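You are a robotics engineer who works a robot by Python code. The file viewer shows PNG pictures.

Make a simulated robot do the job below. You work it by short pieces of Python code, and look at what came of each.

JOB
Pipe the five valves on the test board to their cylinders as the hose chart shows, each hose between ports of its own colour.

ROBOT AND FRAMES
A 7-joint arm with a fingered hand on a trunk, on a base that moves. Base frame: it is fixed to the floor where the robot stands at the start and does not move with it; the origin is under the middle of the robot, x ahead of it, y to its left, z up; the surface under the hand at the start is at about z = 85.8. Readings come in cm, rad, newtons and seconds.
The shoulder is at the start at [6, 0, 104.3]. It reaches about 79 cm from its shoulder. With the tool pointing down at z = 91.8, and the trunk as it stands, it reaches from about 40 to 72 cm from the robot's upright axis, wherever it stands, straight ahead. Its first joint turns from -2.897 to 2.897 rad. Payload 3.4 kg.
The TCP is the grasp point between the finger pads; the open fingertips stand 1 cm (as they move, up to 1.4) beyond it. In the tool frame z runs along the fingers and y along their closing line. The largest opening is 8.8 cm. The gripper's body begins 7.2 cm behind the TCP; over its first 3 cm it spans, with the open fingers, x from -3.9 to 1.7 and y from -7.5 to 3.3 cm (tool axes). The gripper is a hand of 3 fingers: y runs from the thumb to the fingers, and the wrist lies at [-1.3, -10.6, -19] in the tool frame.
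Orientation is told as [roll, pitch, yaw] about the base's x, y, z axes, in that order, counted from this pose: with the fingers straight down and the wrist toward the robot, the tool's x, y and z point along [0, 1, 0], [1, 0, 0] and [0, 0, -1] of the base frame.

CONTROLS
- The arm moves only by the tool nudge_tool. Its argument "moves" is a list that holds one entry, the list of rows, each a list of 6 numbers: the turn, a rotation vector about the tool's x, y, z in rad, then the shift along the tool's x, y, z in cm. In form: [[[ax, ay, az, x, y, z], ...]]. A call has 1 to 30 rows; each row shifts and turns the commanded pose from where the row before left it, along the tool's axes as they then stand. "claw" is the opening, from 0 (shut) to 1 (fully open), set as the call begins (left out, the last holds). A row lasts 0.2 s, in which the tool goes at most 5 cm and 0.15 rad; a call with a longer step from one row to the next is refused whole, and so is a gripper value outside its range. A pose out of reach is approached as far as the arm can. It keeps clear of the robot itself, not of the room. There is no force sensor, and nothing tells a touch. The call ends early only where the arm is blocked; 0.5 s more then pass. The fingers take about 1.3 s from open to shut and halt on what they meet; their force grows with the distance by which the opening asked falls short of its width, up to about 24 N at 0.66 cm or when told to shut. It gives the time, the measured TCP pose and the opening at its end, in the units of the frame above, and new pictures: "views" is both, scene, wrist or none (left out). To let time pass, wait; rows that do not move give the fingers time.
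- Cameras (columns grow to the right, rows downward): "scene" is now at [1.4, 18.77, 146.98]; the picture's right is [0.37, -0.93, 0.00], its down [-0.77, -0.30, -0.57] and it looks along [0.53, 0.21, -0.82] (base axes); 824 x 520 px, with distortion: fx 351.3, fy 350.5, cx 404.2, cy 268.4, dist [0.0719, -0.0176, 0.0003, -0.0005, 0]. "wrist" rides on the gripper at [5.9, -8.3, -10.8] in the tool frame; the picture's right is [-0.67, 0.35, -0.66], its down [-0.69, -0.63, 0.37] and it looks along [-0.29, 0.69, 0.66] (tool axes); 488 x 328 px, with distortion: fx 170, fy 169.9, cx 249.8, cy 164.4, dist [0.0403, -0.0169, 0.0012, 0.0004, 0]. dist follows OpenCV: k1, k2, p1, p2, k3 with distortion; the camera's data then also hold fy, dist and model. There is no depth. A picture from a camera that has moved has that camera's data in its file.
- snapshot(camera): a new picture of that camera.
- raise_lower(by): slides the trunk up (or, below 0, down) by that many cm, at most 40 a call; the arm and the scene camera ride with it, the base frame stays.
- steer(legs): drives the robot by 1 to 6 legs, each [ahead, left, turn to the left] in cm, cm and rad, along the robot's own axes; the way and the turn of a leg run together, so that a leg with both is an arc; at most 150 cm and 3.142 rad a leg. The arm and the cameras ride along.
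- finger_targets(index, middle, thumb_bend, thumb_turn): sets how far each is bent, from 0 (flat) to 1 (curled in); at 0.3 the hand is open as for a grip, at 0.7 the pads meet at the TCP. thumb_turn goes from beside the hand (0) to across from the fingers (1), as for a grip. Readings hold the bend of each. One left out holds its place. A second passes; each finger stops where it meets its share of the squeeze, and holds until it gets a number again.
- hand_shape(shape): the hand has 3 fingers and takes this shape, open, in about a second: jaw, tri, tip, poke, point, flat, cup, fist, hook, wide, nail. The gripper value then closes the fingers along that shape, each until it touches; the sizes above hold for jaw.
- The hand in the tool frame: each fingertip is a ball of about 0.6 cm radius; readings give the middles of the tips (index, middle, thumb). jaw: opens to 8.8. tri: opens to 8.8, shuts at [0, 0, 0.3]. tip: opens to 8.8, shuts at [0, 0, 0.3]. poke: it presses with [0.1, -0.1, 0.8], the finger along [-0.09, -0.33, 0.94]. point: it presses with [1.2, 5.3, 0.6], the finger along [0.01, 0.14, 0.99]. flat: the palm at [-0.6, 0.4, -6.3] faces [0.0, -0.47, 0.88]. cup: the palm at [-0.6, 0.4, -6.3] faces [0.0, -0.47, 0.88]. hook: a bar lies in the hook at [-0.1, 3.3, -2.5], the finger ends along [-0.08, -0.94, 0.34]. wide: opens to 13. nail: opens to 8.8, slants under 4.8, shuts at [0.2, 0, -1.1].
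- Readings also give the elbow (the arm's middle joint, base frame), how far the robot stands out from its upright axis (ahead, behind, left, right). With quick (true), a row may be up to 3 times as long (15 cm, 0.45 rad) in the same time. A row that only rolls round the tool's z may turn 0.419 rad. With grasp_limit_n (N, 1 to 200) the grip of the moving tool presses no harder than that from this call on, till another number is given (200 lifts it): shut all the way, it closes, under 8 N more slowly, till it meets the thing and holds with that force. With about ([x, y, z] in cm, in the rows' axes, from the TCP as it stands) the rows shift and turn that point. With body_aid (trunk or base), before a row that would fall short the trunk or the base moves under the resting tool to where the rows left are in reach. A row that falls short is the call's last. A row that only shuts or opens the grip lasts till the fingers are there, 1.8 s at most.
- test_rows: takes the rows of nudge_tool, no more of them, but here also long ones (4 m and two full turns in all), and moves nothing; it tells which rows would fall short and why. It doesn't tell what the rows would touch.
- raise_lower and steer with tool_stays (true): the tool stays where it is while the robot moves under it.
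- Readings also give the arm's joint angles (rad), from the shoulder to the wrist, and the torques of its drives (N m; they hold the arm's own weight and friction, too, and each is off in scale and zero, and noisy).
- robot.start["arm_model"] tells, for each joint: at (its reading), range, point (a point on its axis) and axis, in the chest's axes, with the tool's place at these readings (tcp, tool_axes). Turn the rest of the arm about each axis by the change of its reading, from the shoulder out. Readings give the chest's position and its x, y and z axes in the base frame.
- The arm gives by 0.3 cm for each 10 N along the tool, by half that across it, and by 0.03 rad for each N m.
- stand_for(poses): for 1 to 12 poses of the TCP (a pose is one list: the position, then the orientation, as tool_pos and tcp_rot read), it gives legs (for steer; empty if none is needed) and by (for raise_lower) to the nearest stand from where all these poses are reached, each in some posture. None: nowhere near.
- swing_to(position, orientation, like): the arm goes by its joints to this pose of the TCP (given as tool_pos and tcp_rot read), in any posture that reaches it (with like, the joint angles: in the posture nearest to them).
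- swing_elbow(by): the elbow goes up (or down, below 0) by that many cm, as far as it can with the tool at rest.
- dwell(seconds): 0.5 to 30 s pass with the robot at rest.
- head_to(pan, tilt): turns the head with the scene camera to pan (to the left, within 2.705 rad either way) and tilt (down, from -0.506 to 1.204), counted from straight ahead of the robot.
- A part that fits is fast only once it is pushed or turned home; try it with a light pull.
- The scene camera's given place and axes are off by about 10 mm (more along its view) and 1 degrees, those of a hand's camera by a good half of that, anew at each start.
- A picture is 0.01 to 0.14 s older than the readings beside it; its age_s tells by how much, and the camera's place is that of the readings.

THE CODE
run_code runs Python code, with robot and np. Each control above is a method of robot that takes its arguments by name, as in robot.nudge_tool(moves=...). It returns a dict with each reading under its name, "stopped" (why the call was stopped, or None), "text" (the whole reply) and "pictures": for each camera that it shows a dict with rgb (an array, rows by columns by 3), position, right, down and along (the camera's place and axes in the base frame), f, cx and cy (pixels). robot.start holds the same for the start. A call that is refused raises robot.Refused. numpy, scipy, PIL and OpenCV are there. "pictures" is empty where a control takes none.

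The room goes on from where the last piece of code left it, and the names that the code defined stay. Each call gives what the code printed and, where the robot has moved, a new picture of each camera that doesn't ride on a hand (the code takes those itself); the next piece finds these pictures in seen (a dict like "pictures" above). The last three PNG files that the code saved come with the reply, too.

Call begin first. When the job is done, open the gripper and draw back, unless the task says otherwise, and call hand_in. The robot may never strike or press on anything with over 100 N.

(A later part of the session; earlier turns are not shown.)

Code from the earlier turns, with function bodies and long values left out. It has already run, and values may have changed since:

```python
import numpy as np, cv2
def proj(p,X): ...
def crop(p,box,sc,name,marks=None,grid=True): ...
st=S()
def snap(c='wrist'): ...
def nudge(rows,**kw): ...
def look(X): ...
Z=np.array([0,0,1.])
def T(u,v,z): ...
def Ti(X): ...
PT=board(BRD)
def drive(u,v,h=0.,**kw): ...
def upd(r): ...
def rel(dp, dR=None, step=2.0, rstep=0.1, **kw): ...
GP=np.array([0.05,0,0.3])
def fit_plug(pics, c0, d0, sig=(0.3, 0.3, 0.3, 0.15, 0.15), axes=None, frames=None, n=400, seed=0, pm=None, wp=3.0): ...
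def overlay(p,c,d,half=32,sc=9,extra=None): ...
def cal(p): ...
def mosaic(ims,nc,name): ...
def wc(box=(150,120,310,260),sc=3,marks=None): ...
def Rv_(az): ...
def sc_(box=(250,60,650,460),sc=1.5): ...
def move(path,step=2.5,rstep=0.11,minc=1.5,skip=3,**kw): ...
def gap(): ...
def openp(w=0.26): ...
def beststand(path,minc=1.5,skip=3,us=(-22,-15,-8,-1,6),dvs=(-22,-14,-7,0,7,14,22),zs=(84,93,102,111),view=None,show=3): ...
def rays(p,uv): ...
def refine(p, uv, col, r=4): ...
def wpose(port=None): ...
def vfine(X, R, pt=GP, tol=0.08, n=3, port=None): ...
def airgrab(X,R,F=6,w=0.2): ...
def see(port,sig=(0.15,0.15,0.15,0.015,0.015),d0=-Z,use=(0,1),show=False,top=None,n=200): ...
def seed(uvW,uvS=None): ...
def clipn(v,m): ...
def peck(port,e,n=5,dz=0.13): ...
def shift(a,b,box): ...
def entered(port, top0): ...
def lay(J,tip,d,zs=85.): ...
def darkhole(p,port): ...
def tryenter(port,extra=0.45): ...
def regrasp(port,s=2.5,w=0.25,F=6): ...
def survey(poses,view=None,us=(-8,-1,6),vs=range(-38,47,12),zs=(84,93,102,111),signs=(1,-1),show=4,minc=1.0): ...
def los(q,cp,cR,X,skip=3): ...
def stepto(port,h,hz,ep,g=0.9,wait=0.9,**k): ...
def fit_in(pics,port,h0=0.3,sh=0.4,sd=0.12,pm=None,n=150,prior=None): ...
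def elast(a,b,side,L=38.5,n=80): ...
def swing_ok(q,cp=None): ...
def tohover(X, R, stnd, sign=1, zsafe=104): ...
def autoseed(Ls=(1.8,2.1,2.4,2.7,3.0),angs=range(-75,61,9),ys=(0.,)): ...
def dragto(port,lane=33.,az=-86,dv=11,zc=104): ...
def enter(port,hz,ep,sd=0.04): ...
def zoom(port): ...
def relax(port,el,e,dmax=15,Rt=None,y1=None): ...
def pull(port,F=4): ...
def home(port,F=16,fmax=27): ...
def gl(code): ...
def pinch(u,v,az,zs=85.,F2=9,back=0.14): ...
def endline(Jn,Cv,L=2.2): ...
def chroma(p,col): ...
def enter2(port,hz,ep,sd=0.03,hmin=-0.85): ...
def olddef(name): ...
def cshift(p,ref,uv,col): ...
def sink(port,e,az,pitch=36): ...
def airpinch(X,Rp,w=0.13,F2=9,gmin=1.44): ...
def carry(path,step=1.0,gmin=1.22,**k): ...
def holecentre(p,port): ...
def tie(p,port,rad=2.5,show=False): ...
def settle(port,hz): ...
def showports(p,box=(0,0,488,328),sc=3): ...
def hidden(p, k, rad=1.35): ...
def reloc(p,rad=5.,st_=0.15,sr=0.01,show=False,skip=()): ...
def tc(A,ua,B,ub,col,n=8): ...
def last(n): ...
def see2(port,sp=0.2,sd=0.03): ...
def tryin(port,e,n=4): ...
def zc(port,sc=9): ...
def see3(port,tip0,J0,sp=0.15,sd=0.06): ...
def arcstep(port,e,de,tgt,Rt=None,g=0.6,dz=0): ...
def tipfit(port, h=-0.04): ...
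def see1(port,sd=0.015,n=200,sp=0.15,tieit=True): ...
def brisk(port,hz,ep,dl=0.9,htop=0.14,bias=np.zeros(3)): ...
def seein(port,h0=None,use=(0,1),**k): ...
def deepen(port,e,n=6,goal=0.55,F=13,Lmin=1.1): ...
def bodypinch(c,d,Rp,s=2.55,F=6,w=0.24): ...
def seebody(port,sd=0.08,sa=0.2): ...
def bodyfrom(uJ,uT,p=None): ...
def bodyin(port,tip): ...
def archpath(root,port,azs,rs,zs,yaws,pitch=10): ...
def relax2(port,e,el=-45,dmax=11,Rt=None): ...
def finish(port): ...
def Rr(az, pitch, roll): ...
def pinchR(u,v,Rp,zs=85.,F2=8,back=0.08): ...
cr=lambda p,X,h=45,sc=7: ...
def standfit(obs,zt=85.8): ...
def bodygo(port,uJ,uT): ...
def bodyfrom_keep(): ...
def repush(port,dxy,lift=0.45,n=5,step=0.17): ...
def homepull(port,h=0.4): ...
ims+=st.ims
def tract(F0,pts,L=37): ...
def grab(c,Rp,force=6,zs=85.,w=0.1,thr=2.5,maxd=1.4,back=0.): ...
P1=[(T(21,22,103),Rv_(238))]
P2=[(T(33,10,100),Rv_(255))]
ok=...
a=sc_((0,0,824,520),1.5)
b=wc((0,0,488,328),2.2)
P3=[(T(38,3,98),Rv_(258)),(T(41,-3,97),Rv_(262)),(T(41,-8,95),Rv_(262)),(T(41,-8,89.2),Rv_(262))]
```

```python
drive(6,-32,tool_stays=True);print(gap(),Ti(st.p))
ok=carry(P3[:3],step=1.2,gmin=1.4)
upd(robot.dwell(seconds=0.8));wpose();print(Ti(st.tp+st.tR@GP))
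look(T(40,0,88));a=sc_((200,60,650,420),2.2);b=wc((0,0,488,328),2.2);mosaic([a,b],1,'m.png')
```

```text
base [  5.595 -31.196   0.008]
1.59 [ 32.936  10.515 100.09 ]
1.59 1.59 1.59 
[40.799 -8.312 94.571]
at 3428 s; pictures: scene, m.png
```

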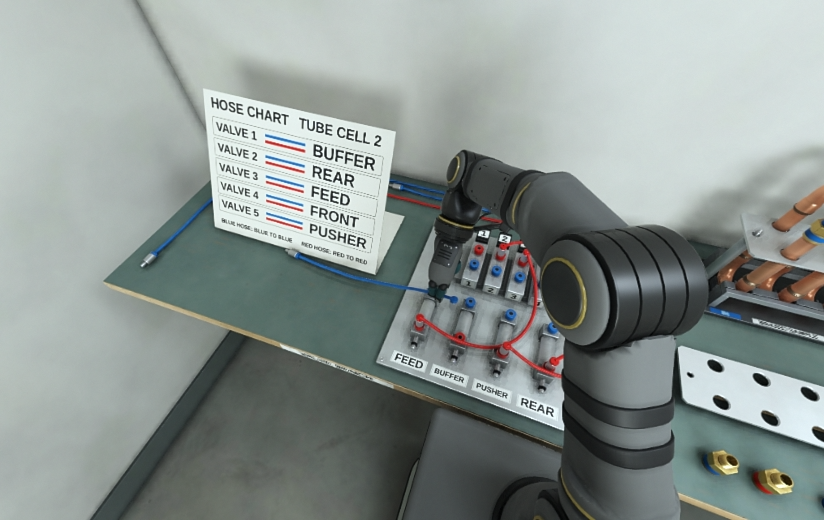

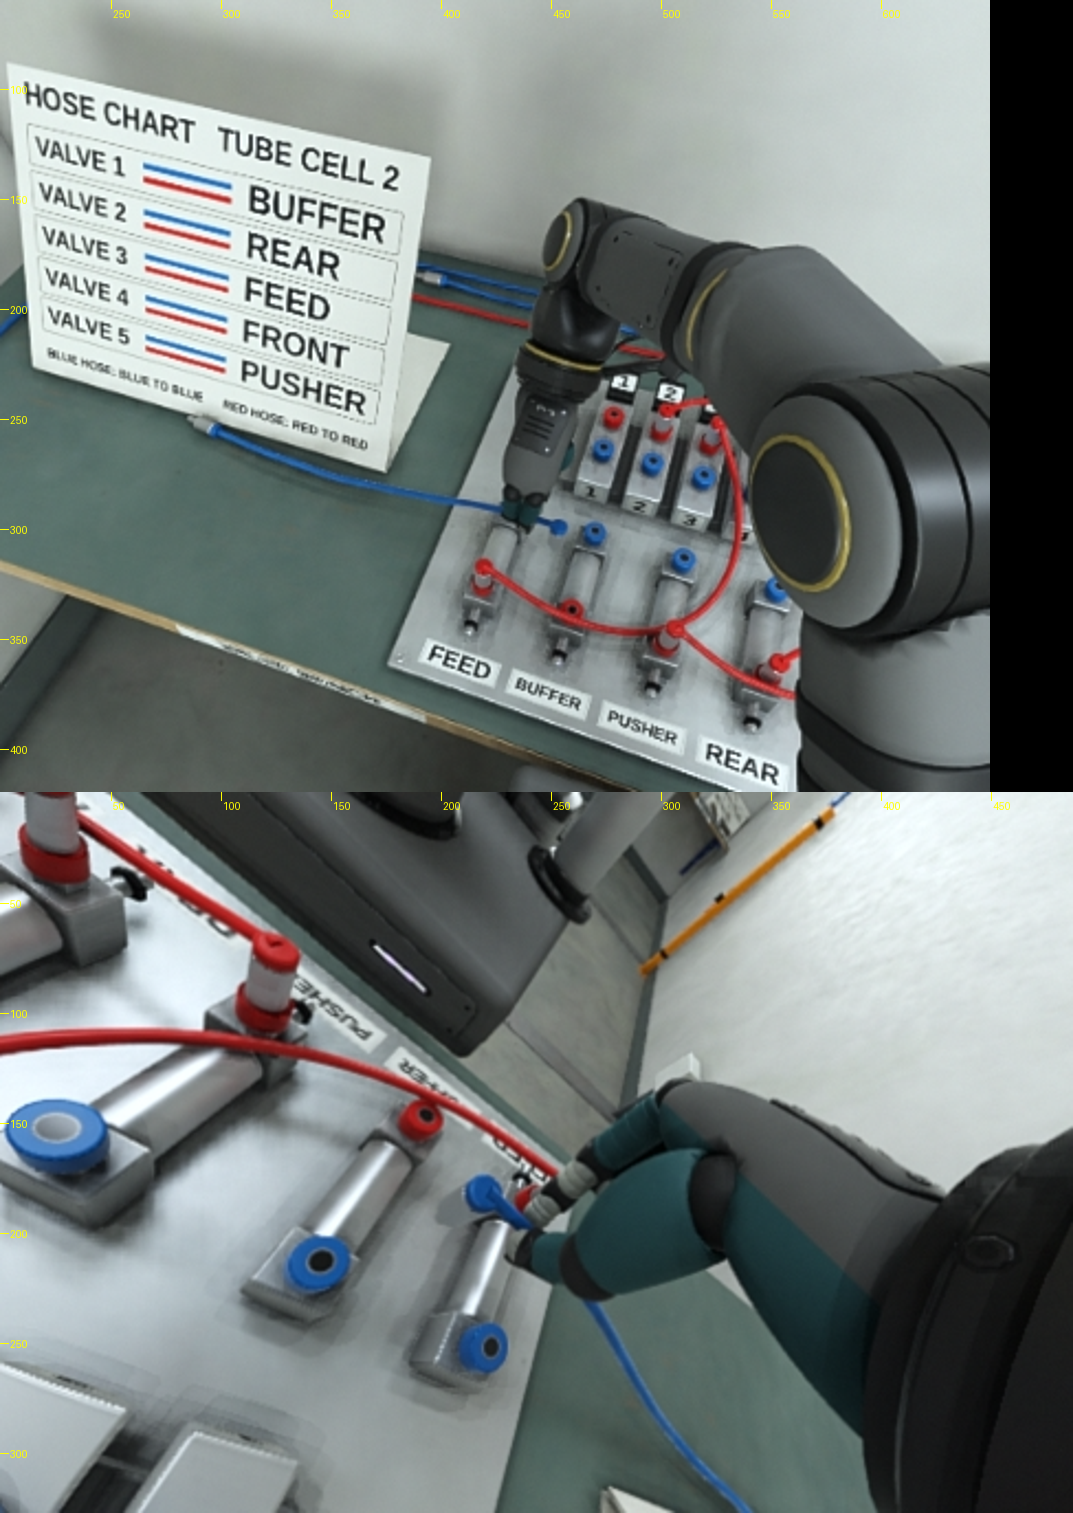

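```python
Rq=Rv_(262);ims[:]=[]
move([(T(41.2,-7.8,91.5),Rq)],step=0.8,minc=-3)
e=vfine(T(41.0,-8.0,90.2),Rq);print(e,gap());ims.append(wc((170,140,300,250),5))
e=vfine(T(41.0,-7.9,89.05),Rq);print(e,gap());ims.append(wc((170,140,300,250),5))
mosaic(ims,2,'m.png')
```

```text
[ 0.013 -0.014  0.025] 1.59
[0.046 0.067 0.085] 1.59
at 3434 s; pictures: scene, m.png
```

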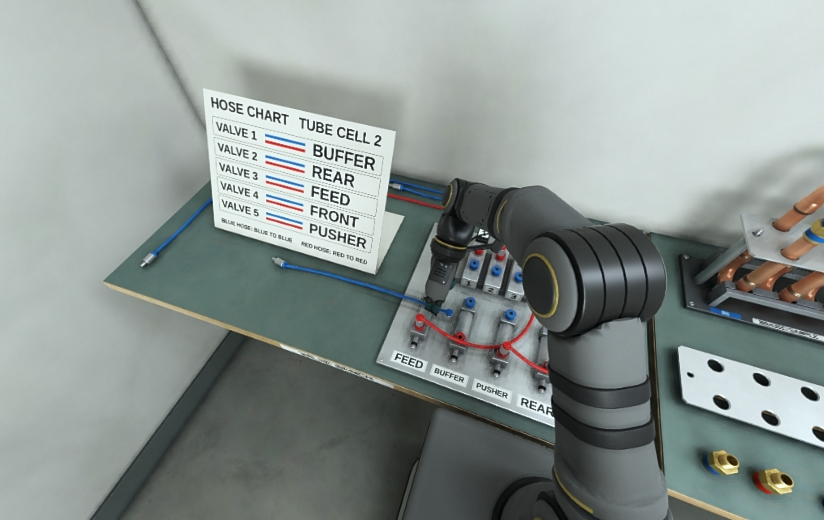

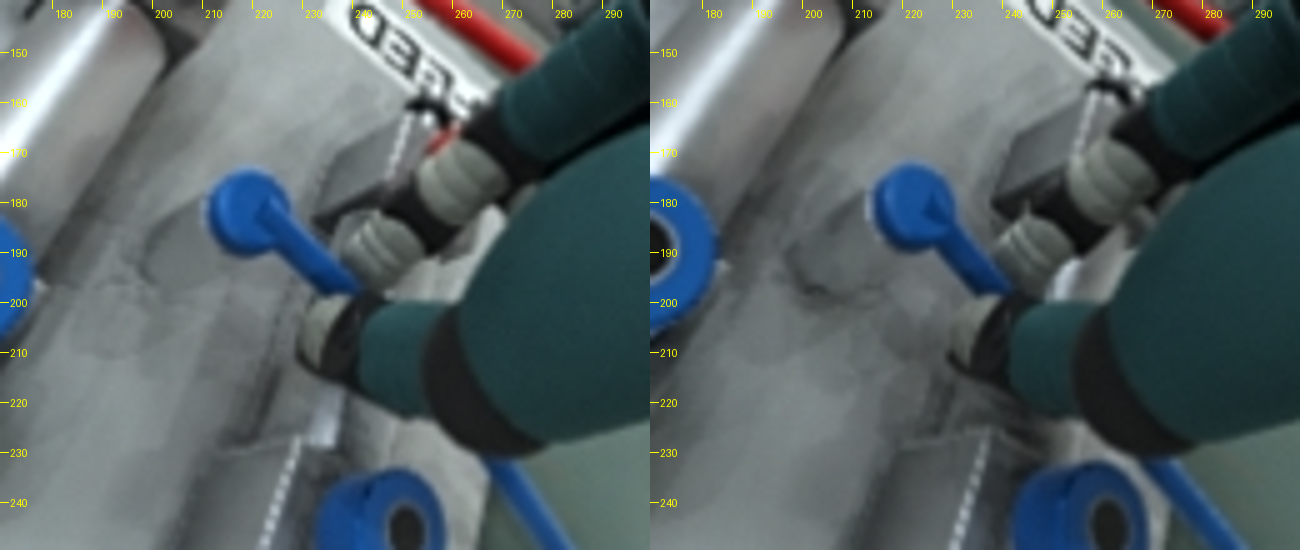

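```python
ims[:]=[]
openp(0.16);ims.append(wc((170,140,300,250),5))
move([(st.p+Z*2.5,st.R)],step=0.8,minc=-3);ims.append(wc((150,140,280,250),5))
move([(st.p+Z*6,st.R)],step=1.5,minc=-3);ims.append(wc((100,140,280,280),3.6))
mosaic(ims,3,'m.png')
o=survey([(T(43.5,-11,94.5),Rv_(90)),(T(42,-15,94.5),Rv_(90)),(T(40.8,-10.3,88.5),Rv_(92)),(T(40.8,-10.3,96),Rv_(92)),(PT['c3b']+Z*5,Rv_(92))],us=(-8,-1,6),vs=range(-38,20,8),zs=(93,102,111),signs=(1,))
```

```text
1.99 (-8, -38, 93) 1 0.91 0.71 (1.1, 'cyl', 3) [-0.42  0.16 -0.02  1.65 -0.32  0.75  0.53] 
    1.99 (-8, -30, 93) 1 0.7 0.59 (1.1, 'cyl', 3) [-0.29  0.07 -0.1   1.75 -0.14  0.68  0.24] 
    1.99 (-8, -22, 93) 1 0.56 0.48 (1.1, 'cyl', 3) [-0.12  0.04 -0.15  1.78  0.07  0.67 -0.11] 
    1.99 (-1, -38, 93) 1 0.65 0.73 (1.1, 'cyl', 3) [-0.6  -0.08 -0.11  1.92 -0.41  0.75  0.68]
at 3439 s; pictures: scene, m.png
```

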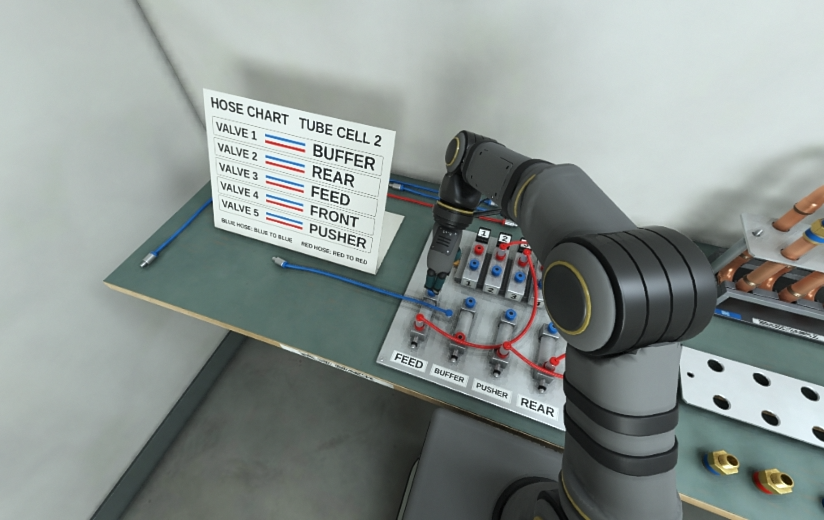

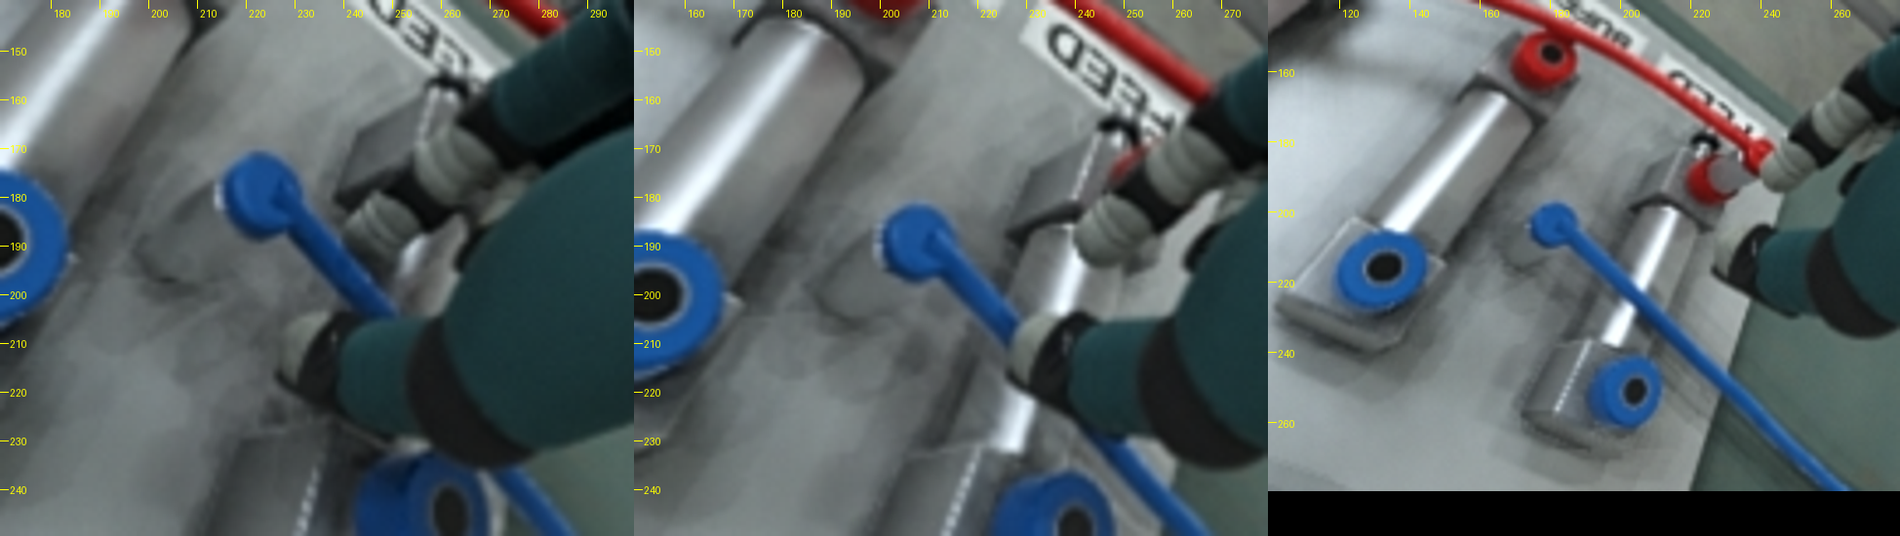

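```python
for x in o[:14]: print(x[:6])
tohover(T(43.5,-11,97),Rv_(90),(-4,-32,100))
Xs=T(40.7,-10.1,88.3)
move([(T(43.5,-11,94.5),Rv_(90))],minc=0);upd(robot.dwell(seconds=0.5));wpose();A=st.W
move([(T(42,-15,94.5),Rv_(90))],minc=0);upd(robot.dwell(seconds=0.5));wpose();B=st.W
mosaic([cr(A,Xs,35,10),cr(B,Xs,35,10)],2,'m.png');print(list(A.get('m',[])),list(B.get('m',[])))
```

```text
(np.float64(1.99), (-8, -38, 93), 1, np.float64(0.91), np.float64(0.71), (1.1, 'cyl', 3))
(np.float64(1.99), (-8, -30, 93), 1, np.float64(0.7), np.float64(0.59), (1.1, 'cyl', 3))
(np.float64(1.99), (-8, -22, 93), 1, np.float64(0.56), np.float64(0.48), (1.1, 'cyl', 3))
(np.float64(1.99), (-1, -38, 93), 1, np.float64(0.65), np.float64(0.73), (1.1, 'cyl', 3))
(np.float64(1.99), (-1, -38, 102), 1, np.float64(0.46), np.float64(0.49), (1.1, 'cyl', 3))
(np.float64(1.98), (-8, -38, 102), 1, np.float64(0.74), np.float64(0.5), (1.1, 'cyl', 3))
(np.float64(1.98), (-8, -6, 93), 1, np.float64(0.52), np.float64(0.46), (1.1, 'cyl', 3))
(np.float64(1.98), (-8, 2, 93), 1, np.float64(0.62), np.float64(0.56), (1.1, 'cyl', 3))
(np.float64(1.98), (-1, 2, 93), 1, np.float64(0.36), np.float64(0.58), (1.1, 'cyl', 3))
(np.float64(1.98), (6, 10, 93), 1, np.float64(0.35), np.float64(0.78), (1.1, 'cyl', 3))
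(np.float64(1.97), (-8, 10, 93), 1, np.float64(0.7), np.float64(0.68), (1.1, 'cyl', 3))
(np.float64(1.97), (-8, 10, 102), 1, np.float64(0.68), np.float64(0.46), (1.1, 'cyl', 3))
(np.float64(1.97), (-1, 10, 93), 1, np.float64(0.54), np.float64(0.7), (1.1, 'cyl', 3))
(np.float64(1.97), (-1, 10, 102), 1, np.float64(0.43), np.float64(0.5), (1.1, 'cyl', 3))
swung [-0.58  0.14 -0.    1.86 -0.57  0.66  0.94] dq 0.02 (7.3, 'valves', 1)
base [ -3.404 -32.254  -0.002]
at [ 43.5 -10.9  97. ] [-0.58  0.12 -0.    1.86 -0.56  0.67  0.94]
['c1b', 'c3b', 'c2r', 'v1b', 'v1r'] ['c1b', 'c2b', 'c2r', 'v1b', 'v2b', 'v1r']
at 3451 s; pictures: scene, m.png
```

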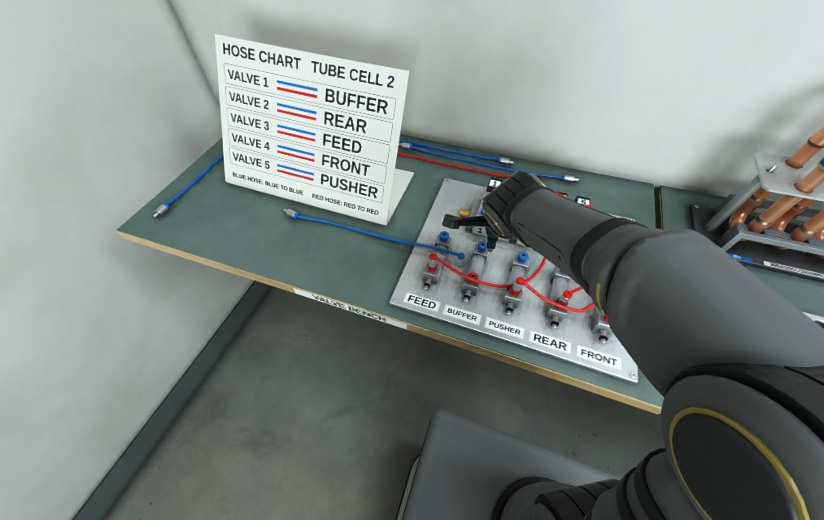

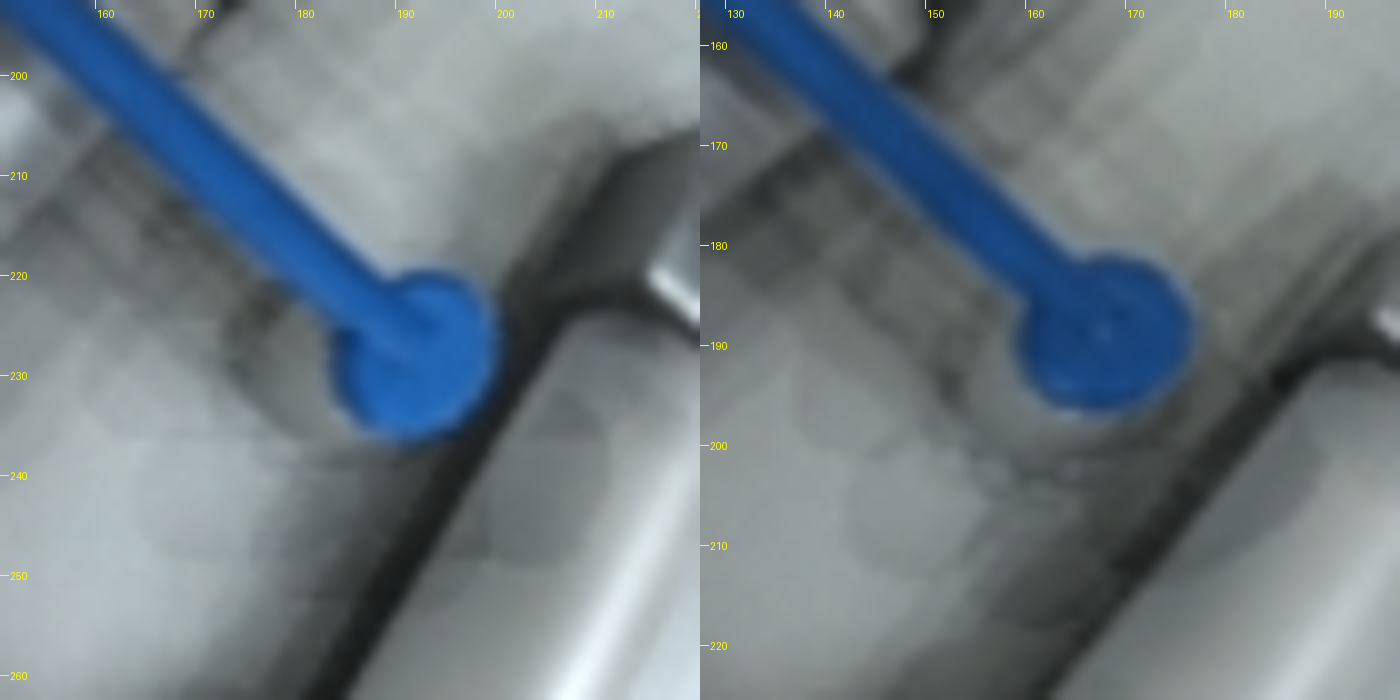

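```python
Jn,d0=standfit([(A,(192.6,227.7),(181.0,229.2)),(B,(168.4,188.6),(161.6,194.9))])
mosaic([crop(P_,(m[0]-25,m[1]-25,m[0]+25,m[1]+25),12,None,marks=proj(P_,np.array([Jn+d0*s for s in (0,1.57,2.6,3.87)]))) for P_ in (A,B) for m in [proj(P_,Jn+d0)]],2,'m.png')
```

```text
J [ 40.62 -10.18  89.62] d [ 0.07  0.01 -1.  ] res [ 0.2 -0.1  1.9  0.2 -0.2  0.1 -1.7 -0.3 -0.4]
at 3451 s; pictures: m.png
```

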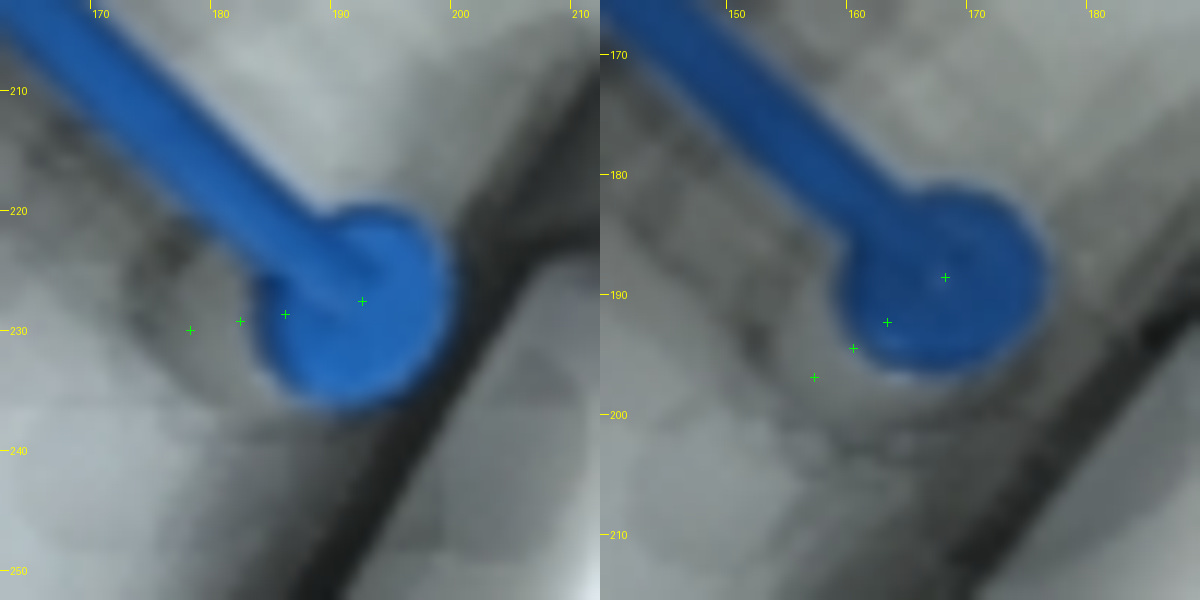

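```python
ims[:]=[];st.held=False
ok=bodypinch(Jn+d0*1.57,d0,Rv_(92),s=2.6,w=0.22)
if ok:
    rel(Z*1.0,step=0.4);nudge([[0]*6],claw=0,grasp_limit_n=10);ims.append(wc((190,160,280,230),6.4));print(gap())
    rel(Z*3.0,step=0.8);ims.append(wc((190,160,280,230),6.4));print(gap())
mosaic(ims,2,'m.png');st.bd=Rv_(92).T@d0
```

```text
err [-0.02 -0.01 -0.01] ['c1b', 'c3b', 'c2r']
gap 2.14 [[0.12, 0.97, 0.36], [-0.72, -0.26, -4.79], [-0.03, -1.17, 0.29]]
2.19
2.06
at 3461 s; pictures: scene, m.png
```

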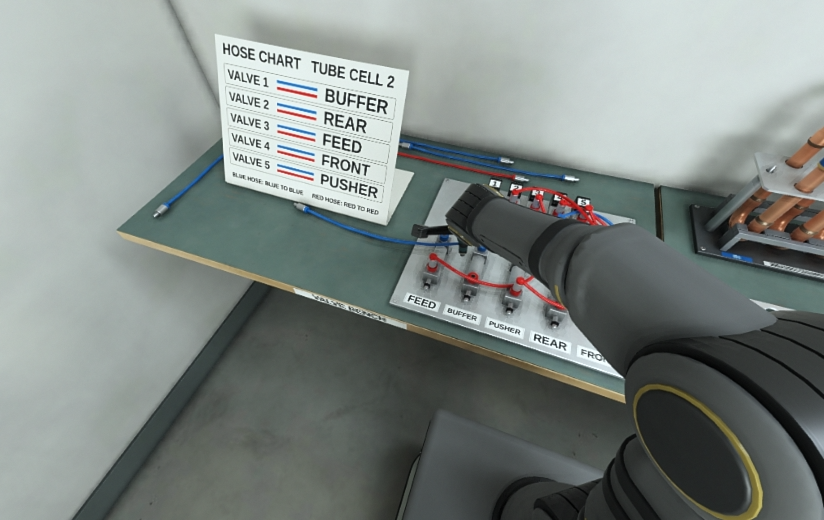

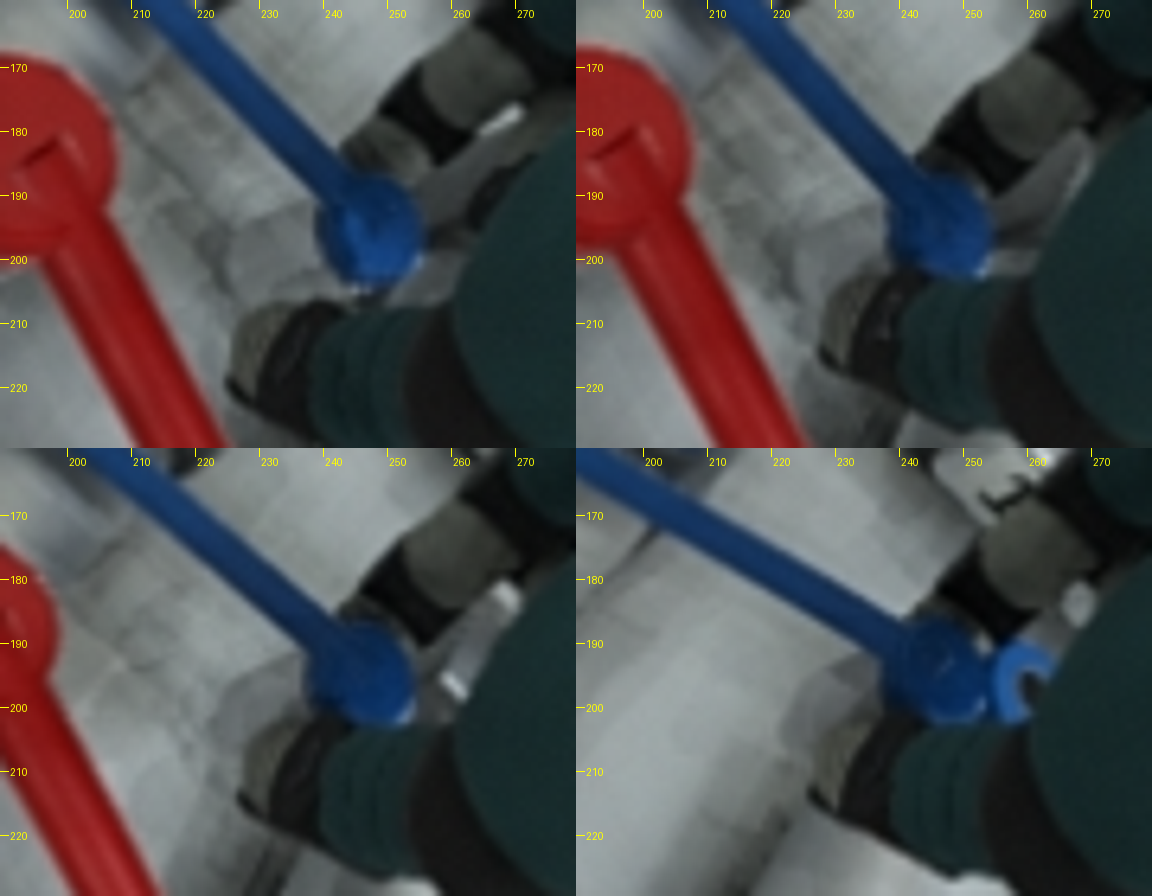

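```python
port='c3b';Rq=Rv_(92)
ok=carry([(T(41.5,-11,95.5),Rq),(T(43.5,-17,95.5),Rq),(PT[port]+Z*4.7+T(0.8,-0.8,0),Rq)],gmin=1.7,minc=-3)
upd(robot.dwell(seconds=0.6));st.tb.pop(port,None);wpose(port)
last('holecentre')
mosaic([crop(st.W,(190,160,280,240),10,None),crop(st.W,(100,60,400,320),3,None)],2,'m.png')
```

```text
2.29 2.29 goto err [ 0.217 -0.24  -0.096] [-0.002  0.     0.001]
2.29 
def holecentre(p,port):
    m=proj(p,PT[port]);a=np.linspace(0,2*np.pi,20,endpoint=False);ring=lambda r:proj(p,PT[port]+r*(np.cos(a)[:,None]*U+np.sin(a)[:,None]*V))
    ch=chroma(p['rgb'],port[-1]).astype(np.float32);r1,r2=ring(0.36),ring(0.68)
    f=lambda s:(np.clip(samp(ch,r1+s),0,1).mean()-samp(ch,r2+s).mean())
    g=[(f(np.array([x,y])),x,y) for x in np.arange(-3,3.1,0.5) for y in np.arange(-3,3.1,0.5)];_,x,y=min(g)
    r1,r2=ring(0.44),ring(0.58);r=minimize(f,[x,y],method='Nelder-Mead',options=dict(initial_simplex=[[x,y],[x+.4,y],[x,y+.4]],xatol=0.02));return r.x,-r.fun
at 3468 s; pictures: scene, m.png
```

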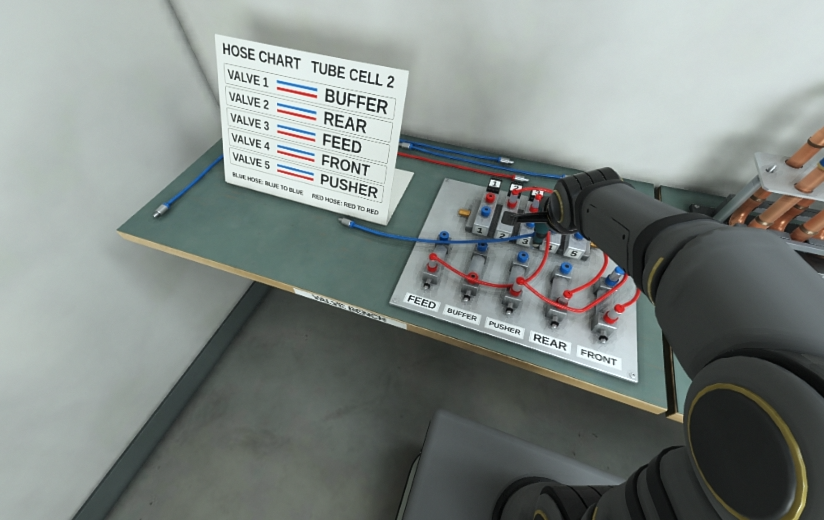

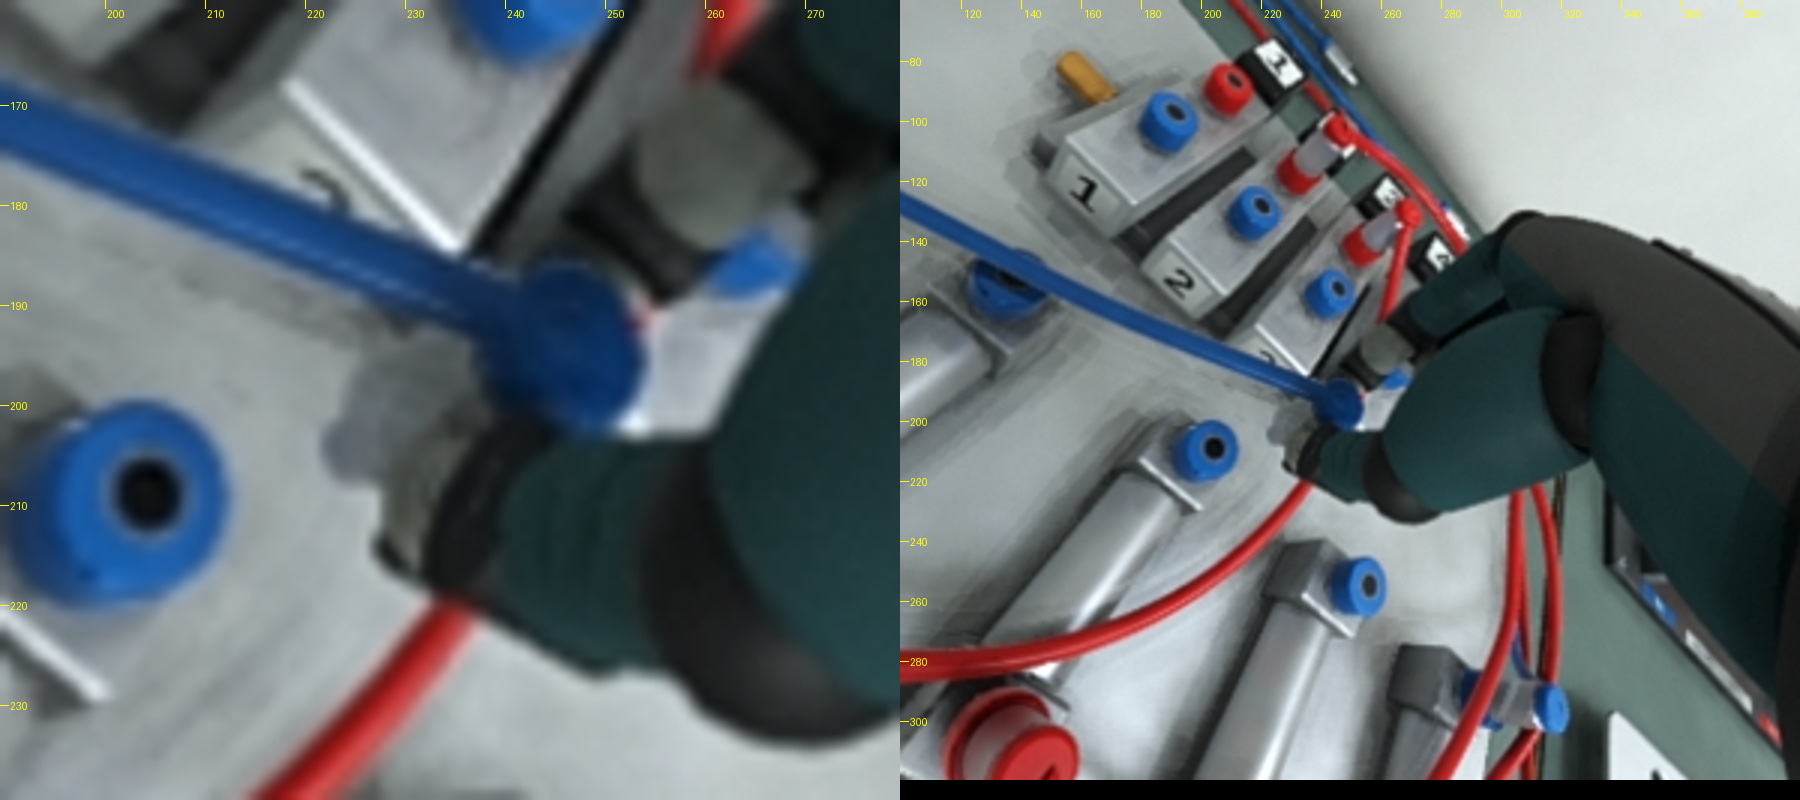

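```python
c,s=holecentre(st.W,port);print(c,s);st.tb[port]=c;wpose(port);print(holecentre(st.W,port))
bodygo(port,(246.5,194.2),(225.3,204.0))
```

```text
[-0.323 -0.117] 0.18788287043571472
(array([0.01, 0.  ]), np.float64(0.18836542963981628))
tip [ 1.   -1.01  1.6 ] d [ 0.09 -0.09 -0.99] x [ 0.1  -0.03 -0.16 -0.09  2.67] res [0.2 0.5 0.1 0.3]
[ 0.84 -0.96  1.56] [ 0.04 -0.07 -1.  ] 5.3
[-0.02 -0.02 -0.08] [ 0.4 -0.3  0.1] 2.29
[ 0.03 -0.05 -0.23] [ 2.5  0.2 -1.4] 2.29
[ 0.02 -0.08 -0.39] [ 1.6 -0.2  2.4] 2.14
weak tie 4.2 [ 0.04  0.05 -0.46] [ 1.3 -1.   2.6] 2.1799999999999997
at 3478 s; pictures: scene, m.png
```

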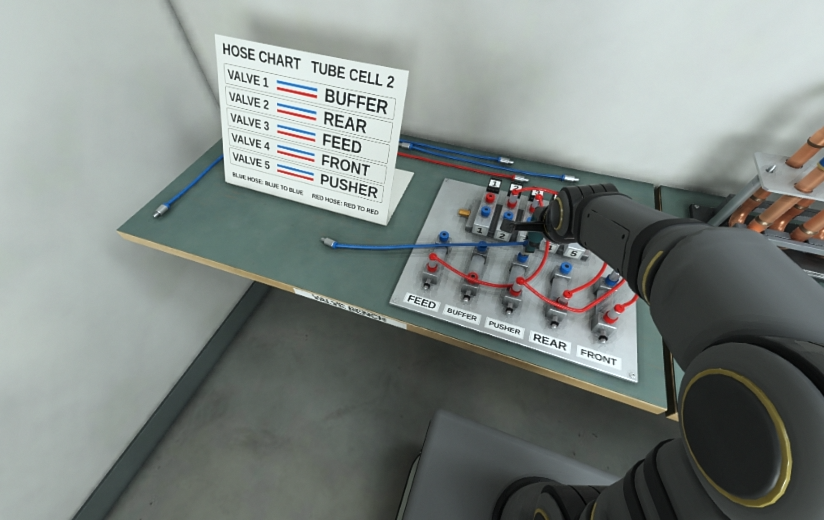

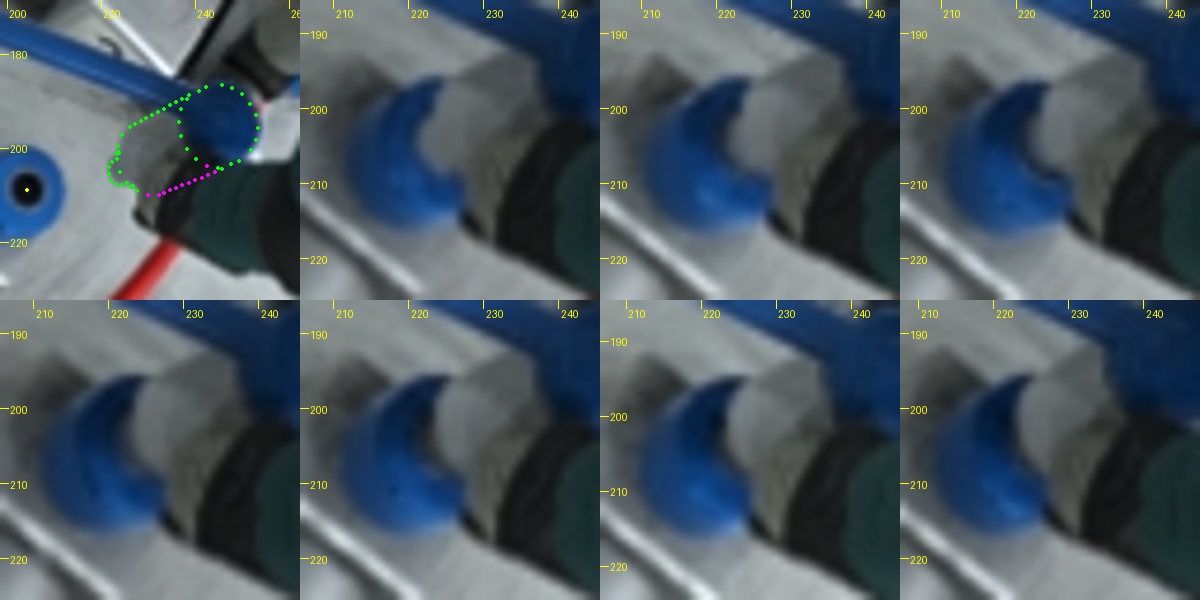

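```python
wpose(port);print(st.r['fingertips'])
m=proj(st.W,np.array([PT[port]+Z*h for h in (0,2.65,3.35,3.87)]));print(m)
look(PT[port]);s=cal(snap('scene'));ms=proj(s,PT[port])
mosaic([crop(st.W,(200,175,270,230),12,None,marks=m),crop(s,(ms[0]-40,ms[1]-40,ms[0]+40,ms[1]+30),9,None)],2,'m.png')
```

```text
weak tie 4.3 [[0.22, 0.96, 0.36], [-0.67, -0.18, -4.99], [0.07, -1.22, 0.31]]
[[226.504 204.691]
 [241.955 197.461]
 [246.718 195.237]
 [250.478 193.483]]
at 3480 s; pictures: scene, m.png
```

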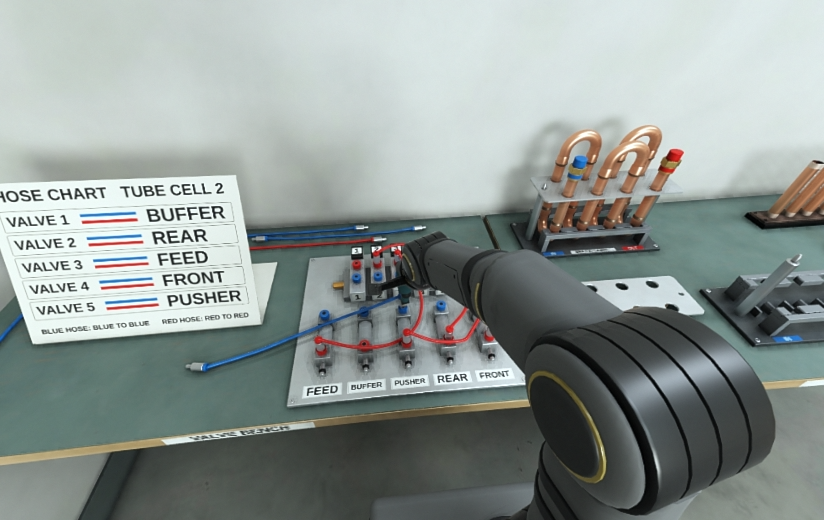

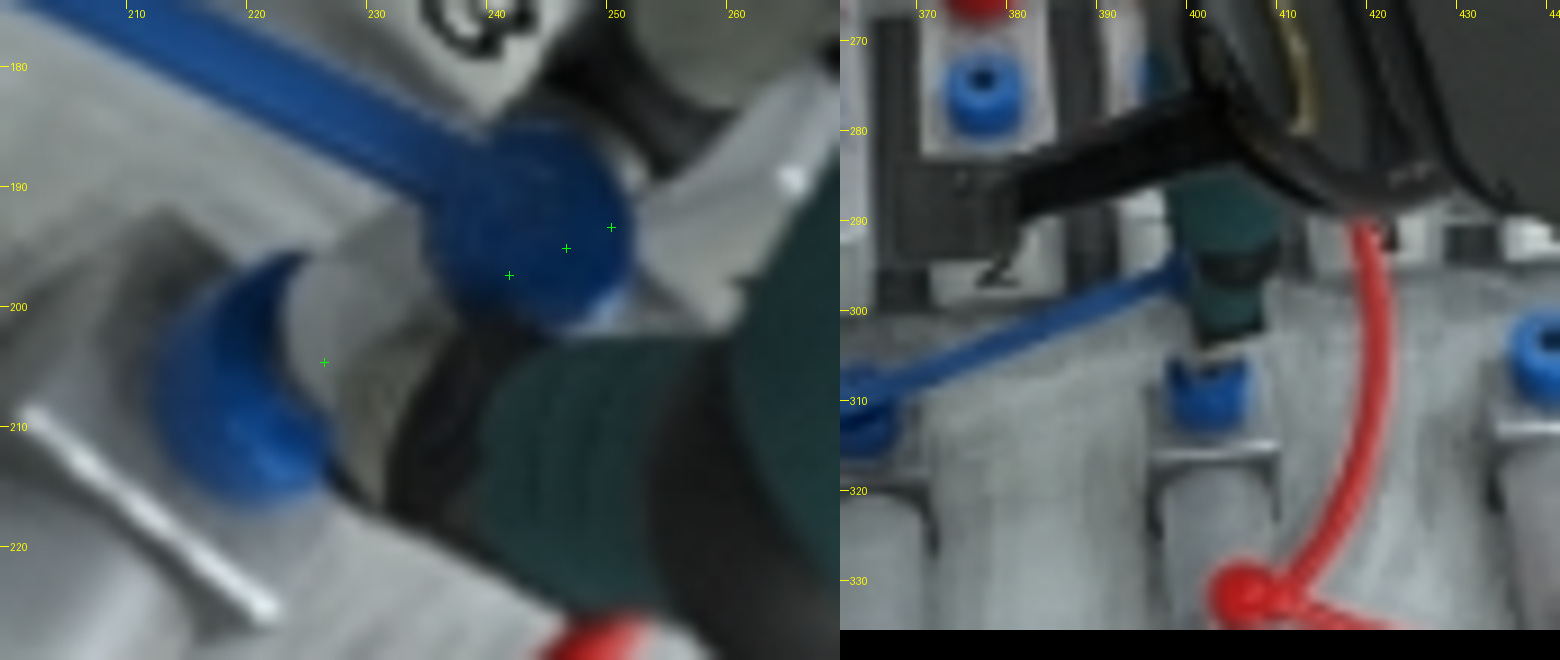

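```python
for n in ['home','pull','finish','bodyfrom','fit_plug','overlay','seein','settle','Fest']: last(n)
```

```text
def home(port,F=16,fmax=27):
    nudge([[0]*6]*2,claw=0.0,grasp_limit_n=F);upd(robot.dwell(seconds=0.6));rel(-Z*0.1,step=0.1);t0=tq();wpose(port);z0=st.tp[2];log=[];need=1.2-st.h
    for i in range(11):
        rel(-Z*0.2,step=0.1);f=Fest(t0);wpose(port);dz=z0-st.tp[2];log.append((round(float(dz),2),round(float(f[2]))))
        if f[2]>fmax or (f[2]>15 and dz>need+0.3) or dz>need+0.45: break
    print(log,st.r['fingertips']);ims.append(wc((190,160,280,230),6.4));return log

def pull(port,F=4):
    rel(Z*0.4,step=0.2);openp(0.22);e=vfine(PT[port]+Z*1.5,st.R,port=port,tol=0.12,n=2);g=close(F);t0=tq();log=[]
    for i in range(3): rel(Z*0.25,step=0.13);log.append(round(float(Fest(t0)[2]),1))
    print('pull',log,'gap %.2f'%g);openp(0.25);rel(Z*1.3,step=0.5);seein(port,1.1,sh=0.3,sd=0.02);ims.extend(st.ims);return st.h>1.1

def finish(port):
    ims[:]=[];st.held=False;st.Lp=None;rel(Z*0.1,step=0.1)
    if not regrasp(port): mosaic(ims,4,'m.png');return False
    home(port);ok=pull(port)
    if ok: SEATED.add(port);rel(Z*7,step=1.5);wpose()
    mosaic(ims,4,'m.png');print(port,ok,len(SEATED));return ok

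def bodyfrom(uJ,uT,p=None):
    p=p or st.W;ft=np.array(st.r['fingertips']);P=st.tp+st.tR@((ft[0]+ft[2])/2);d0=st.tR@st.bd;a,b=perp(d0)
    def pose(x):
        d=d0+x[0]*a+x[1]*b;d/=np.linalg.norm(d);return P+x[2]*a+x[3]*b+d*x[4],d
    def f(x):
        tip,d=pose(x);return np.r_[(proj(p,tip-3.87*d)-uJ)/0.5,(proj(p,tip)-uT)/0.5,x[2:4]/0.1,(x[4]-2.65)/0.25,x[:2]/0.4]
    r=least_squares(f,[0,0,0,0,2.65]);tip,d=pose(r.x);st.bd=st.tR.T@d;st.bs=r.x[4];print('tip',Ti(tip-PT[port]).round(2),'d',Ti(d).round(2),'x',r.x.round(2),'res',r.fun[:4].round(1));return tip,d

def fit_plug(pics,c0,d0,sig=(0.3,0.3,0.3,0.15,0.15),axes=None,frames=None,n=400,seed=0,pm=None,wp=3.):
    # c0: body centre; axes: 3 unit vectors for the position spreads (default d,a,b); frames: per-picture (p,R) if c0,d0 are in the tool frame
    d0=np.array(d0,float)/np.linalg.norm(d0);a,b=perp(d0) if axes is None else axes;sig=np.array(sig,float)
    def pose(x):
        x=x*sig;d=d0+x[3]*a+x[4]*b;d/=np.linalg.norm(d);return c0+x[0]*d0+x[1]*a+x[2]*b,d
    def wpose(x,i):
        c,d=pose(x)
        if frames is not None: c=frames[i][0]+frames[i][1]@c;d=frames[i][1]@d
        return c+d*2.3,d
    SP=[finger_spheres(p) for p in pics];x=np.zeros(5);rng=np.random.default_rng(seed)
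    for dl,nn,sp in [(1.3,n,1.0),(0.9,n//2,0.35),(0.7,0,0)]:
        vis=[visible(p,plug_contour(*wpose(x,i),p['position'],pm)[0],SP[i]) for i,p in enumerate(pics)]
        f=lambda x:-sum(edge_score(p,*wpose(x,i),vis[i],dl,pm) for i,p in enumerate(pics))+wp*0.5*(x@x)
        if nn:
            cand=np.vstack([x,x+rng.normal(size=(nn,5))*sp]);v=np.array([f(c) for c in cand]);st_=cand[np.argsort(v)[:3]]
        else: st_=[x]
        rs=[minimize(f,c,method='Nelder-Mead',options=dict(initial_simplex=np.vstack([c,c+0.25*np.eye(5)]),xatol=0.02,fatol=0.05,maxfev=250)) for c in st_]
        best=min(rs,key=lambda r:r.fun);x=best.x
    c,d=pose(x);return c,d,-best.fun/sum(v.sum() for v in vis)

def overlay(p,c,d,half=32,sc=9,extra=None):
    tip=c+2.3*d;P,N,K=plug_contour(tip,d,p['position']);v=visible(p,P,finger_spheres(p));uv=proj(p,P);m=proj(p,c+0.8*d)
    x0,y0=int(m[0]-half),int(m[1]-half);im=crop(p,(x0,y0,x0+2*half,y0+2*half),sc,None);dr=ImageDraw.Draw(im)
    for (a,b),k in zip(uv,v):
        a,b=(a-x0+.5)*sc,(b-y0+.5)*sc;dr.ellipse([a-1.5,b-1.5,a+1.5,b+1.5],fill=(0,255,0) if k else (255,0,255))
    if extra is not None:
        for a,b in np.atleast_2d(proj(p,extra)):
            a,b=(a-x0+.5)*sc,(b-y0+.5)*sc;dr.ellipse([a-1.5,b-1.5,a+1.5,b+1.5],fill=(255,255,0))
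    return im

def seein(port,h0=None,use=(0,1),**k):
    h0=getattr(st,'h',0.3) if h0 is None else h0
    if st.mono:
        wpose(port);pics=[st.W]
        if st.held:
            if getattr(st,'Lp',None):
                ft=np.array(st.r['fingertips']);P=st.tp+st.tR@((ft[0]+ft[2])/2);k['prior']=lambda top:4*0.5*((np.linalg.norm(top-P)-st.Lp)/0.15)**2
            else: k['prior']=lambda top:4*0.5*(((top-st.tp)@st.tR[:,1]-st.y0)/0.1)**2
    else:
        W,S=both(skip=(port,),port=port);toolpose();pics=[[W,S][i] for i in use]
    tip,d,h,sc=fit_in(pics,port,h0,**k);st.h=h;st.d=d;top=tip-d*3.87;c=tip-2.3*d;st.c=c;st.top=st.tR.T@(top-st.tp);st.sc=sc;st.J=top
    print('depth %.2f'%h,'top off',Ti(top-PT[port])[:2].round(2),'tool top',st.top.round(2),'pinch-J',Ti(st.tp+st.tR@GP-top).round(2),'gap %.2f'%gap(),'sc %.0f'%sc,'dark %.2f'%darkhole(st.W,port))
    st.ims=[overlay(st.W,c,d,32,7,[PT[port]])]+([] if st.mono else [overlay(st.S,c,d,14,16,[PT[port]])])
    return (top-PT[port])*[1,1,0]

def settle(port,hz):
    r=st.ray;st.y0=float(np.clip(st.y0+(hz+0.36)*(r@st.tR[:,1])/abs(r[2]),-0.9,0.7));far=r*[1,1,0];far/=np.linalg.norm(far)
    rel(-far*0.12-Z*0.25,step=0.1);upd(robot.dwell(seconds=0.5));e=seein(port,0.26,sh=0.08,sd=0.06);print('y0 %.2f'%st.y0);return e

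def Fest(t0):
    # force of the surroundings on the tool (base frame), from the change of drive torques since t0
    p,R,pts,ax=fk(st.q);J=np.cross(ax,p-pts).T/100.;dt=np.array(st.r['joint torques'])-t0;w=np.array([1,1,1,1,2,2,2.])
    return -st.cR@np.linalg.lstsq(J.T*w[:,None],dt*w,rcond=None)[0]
at 3480 s; pictures: none, as the robot has not moved
```

```python
st.held=False;e=seein(port,0.3,sh=0.25,sd=0.08);a=st.ims[0]
tip,d=bodyfrom((244.3,193.5),(225.1,203.9));c,d,sc=fit_plug([st.W],tip-2.3*d,d,sig=(0.15,0.1,0.1,0.06,0.06));print(Ti(c+2.3*d-PT[port]),Ti(d),sc)
mosaic([a.resize((700,700)),overlay(st.W,c,d,26,13,[PT[port]])],2,'m.png')
```

```text
weak tie 4.3 depth 0.45 top off [0.06 0.23] tool top [ 0.41 -0.1  -0.89] pinch-J [ 0.07 -0.28 -1.22] gap 2.14 sc 164 dark 0.00
tip [ 0.25 -0.   -0.52] d [ 0.07 -0.06 -1.  ] x [ 0.04 -0.02 -0.11 -0.03  2.72] res [0.2 0.2 0.1 0.1]
[ 0.369  0.184 -0.441] [ 0.078 -0.021 -0.997] 5.2705002627849336
at 3480 s; pictures: m.png
```

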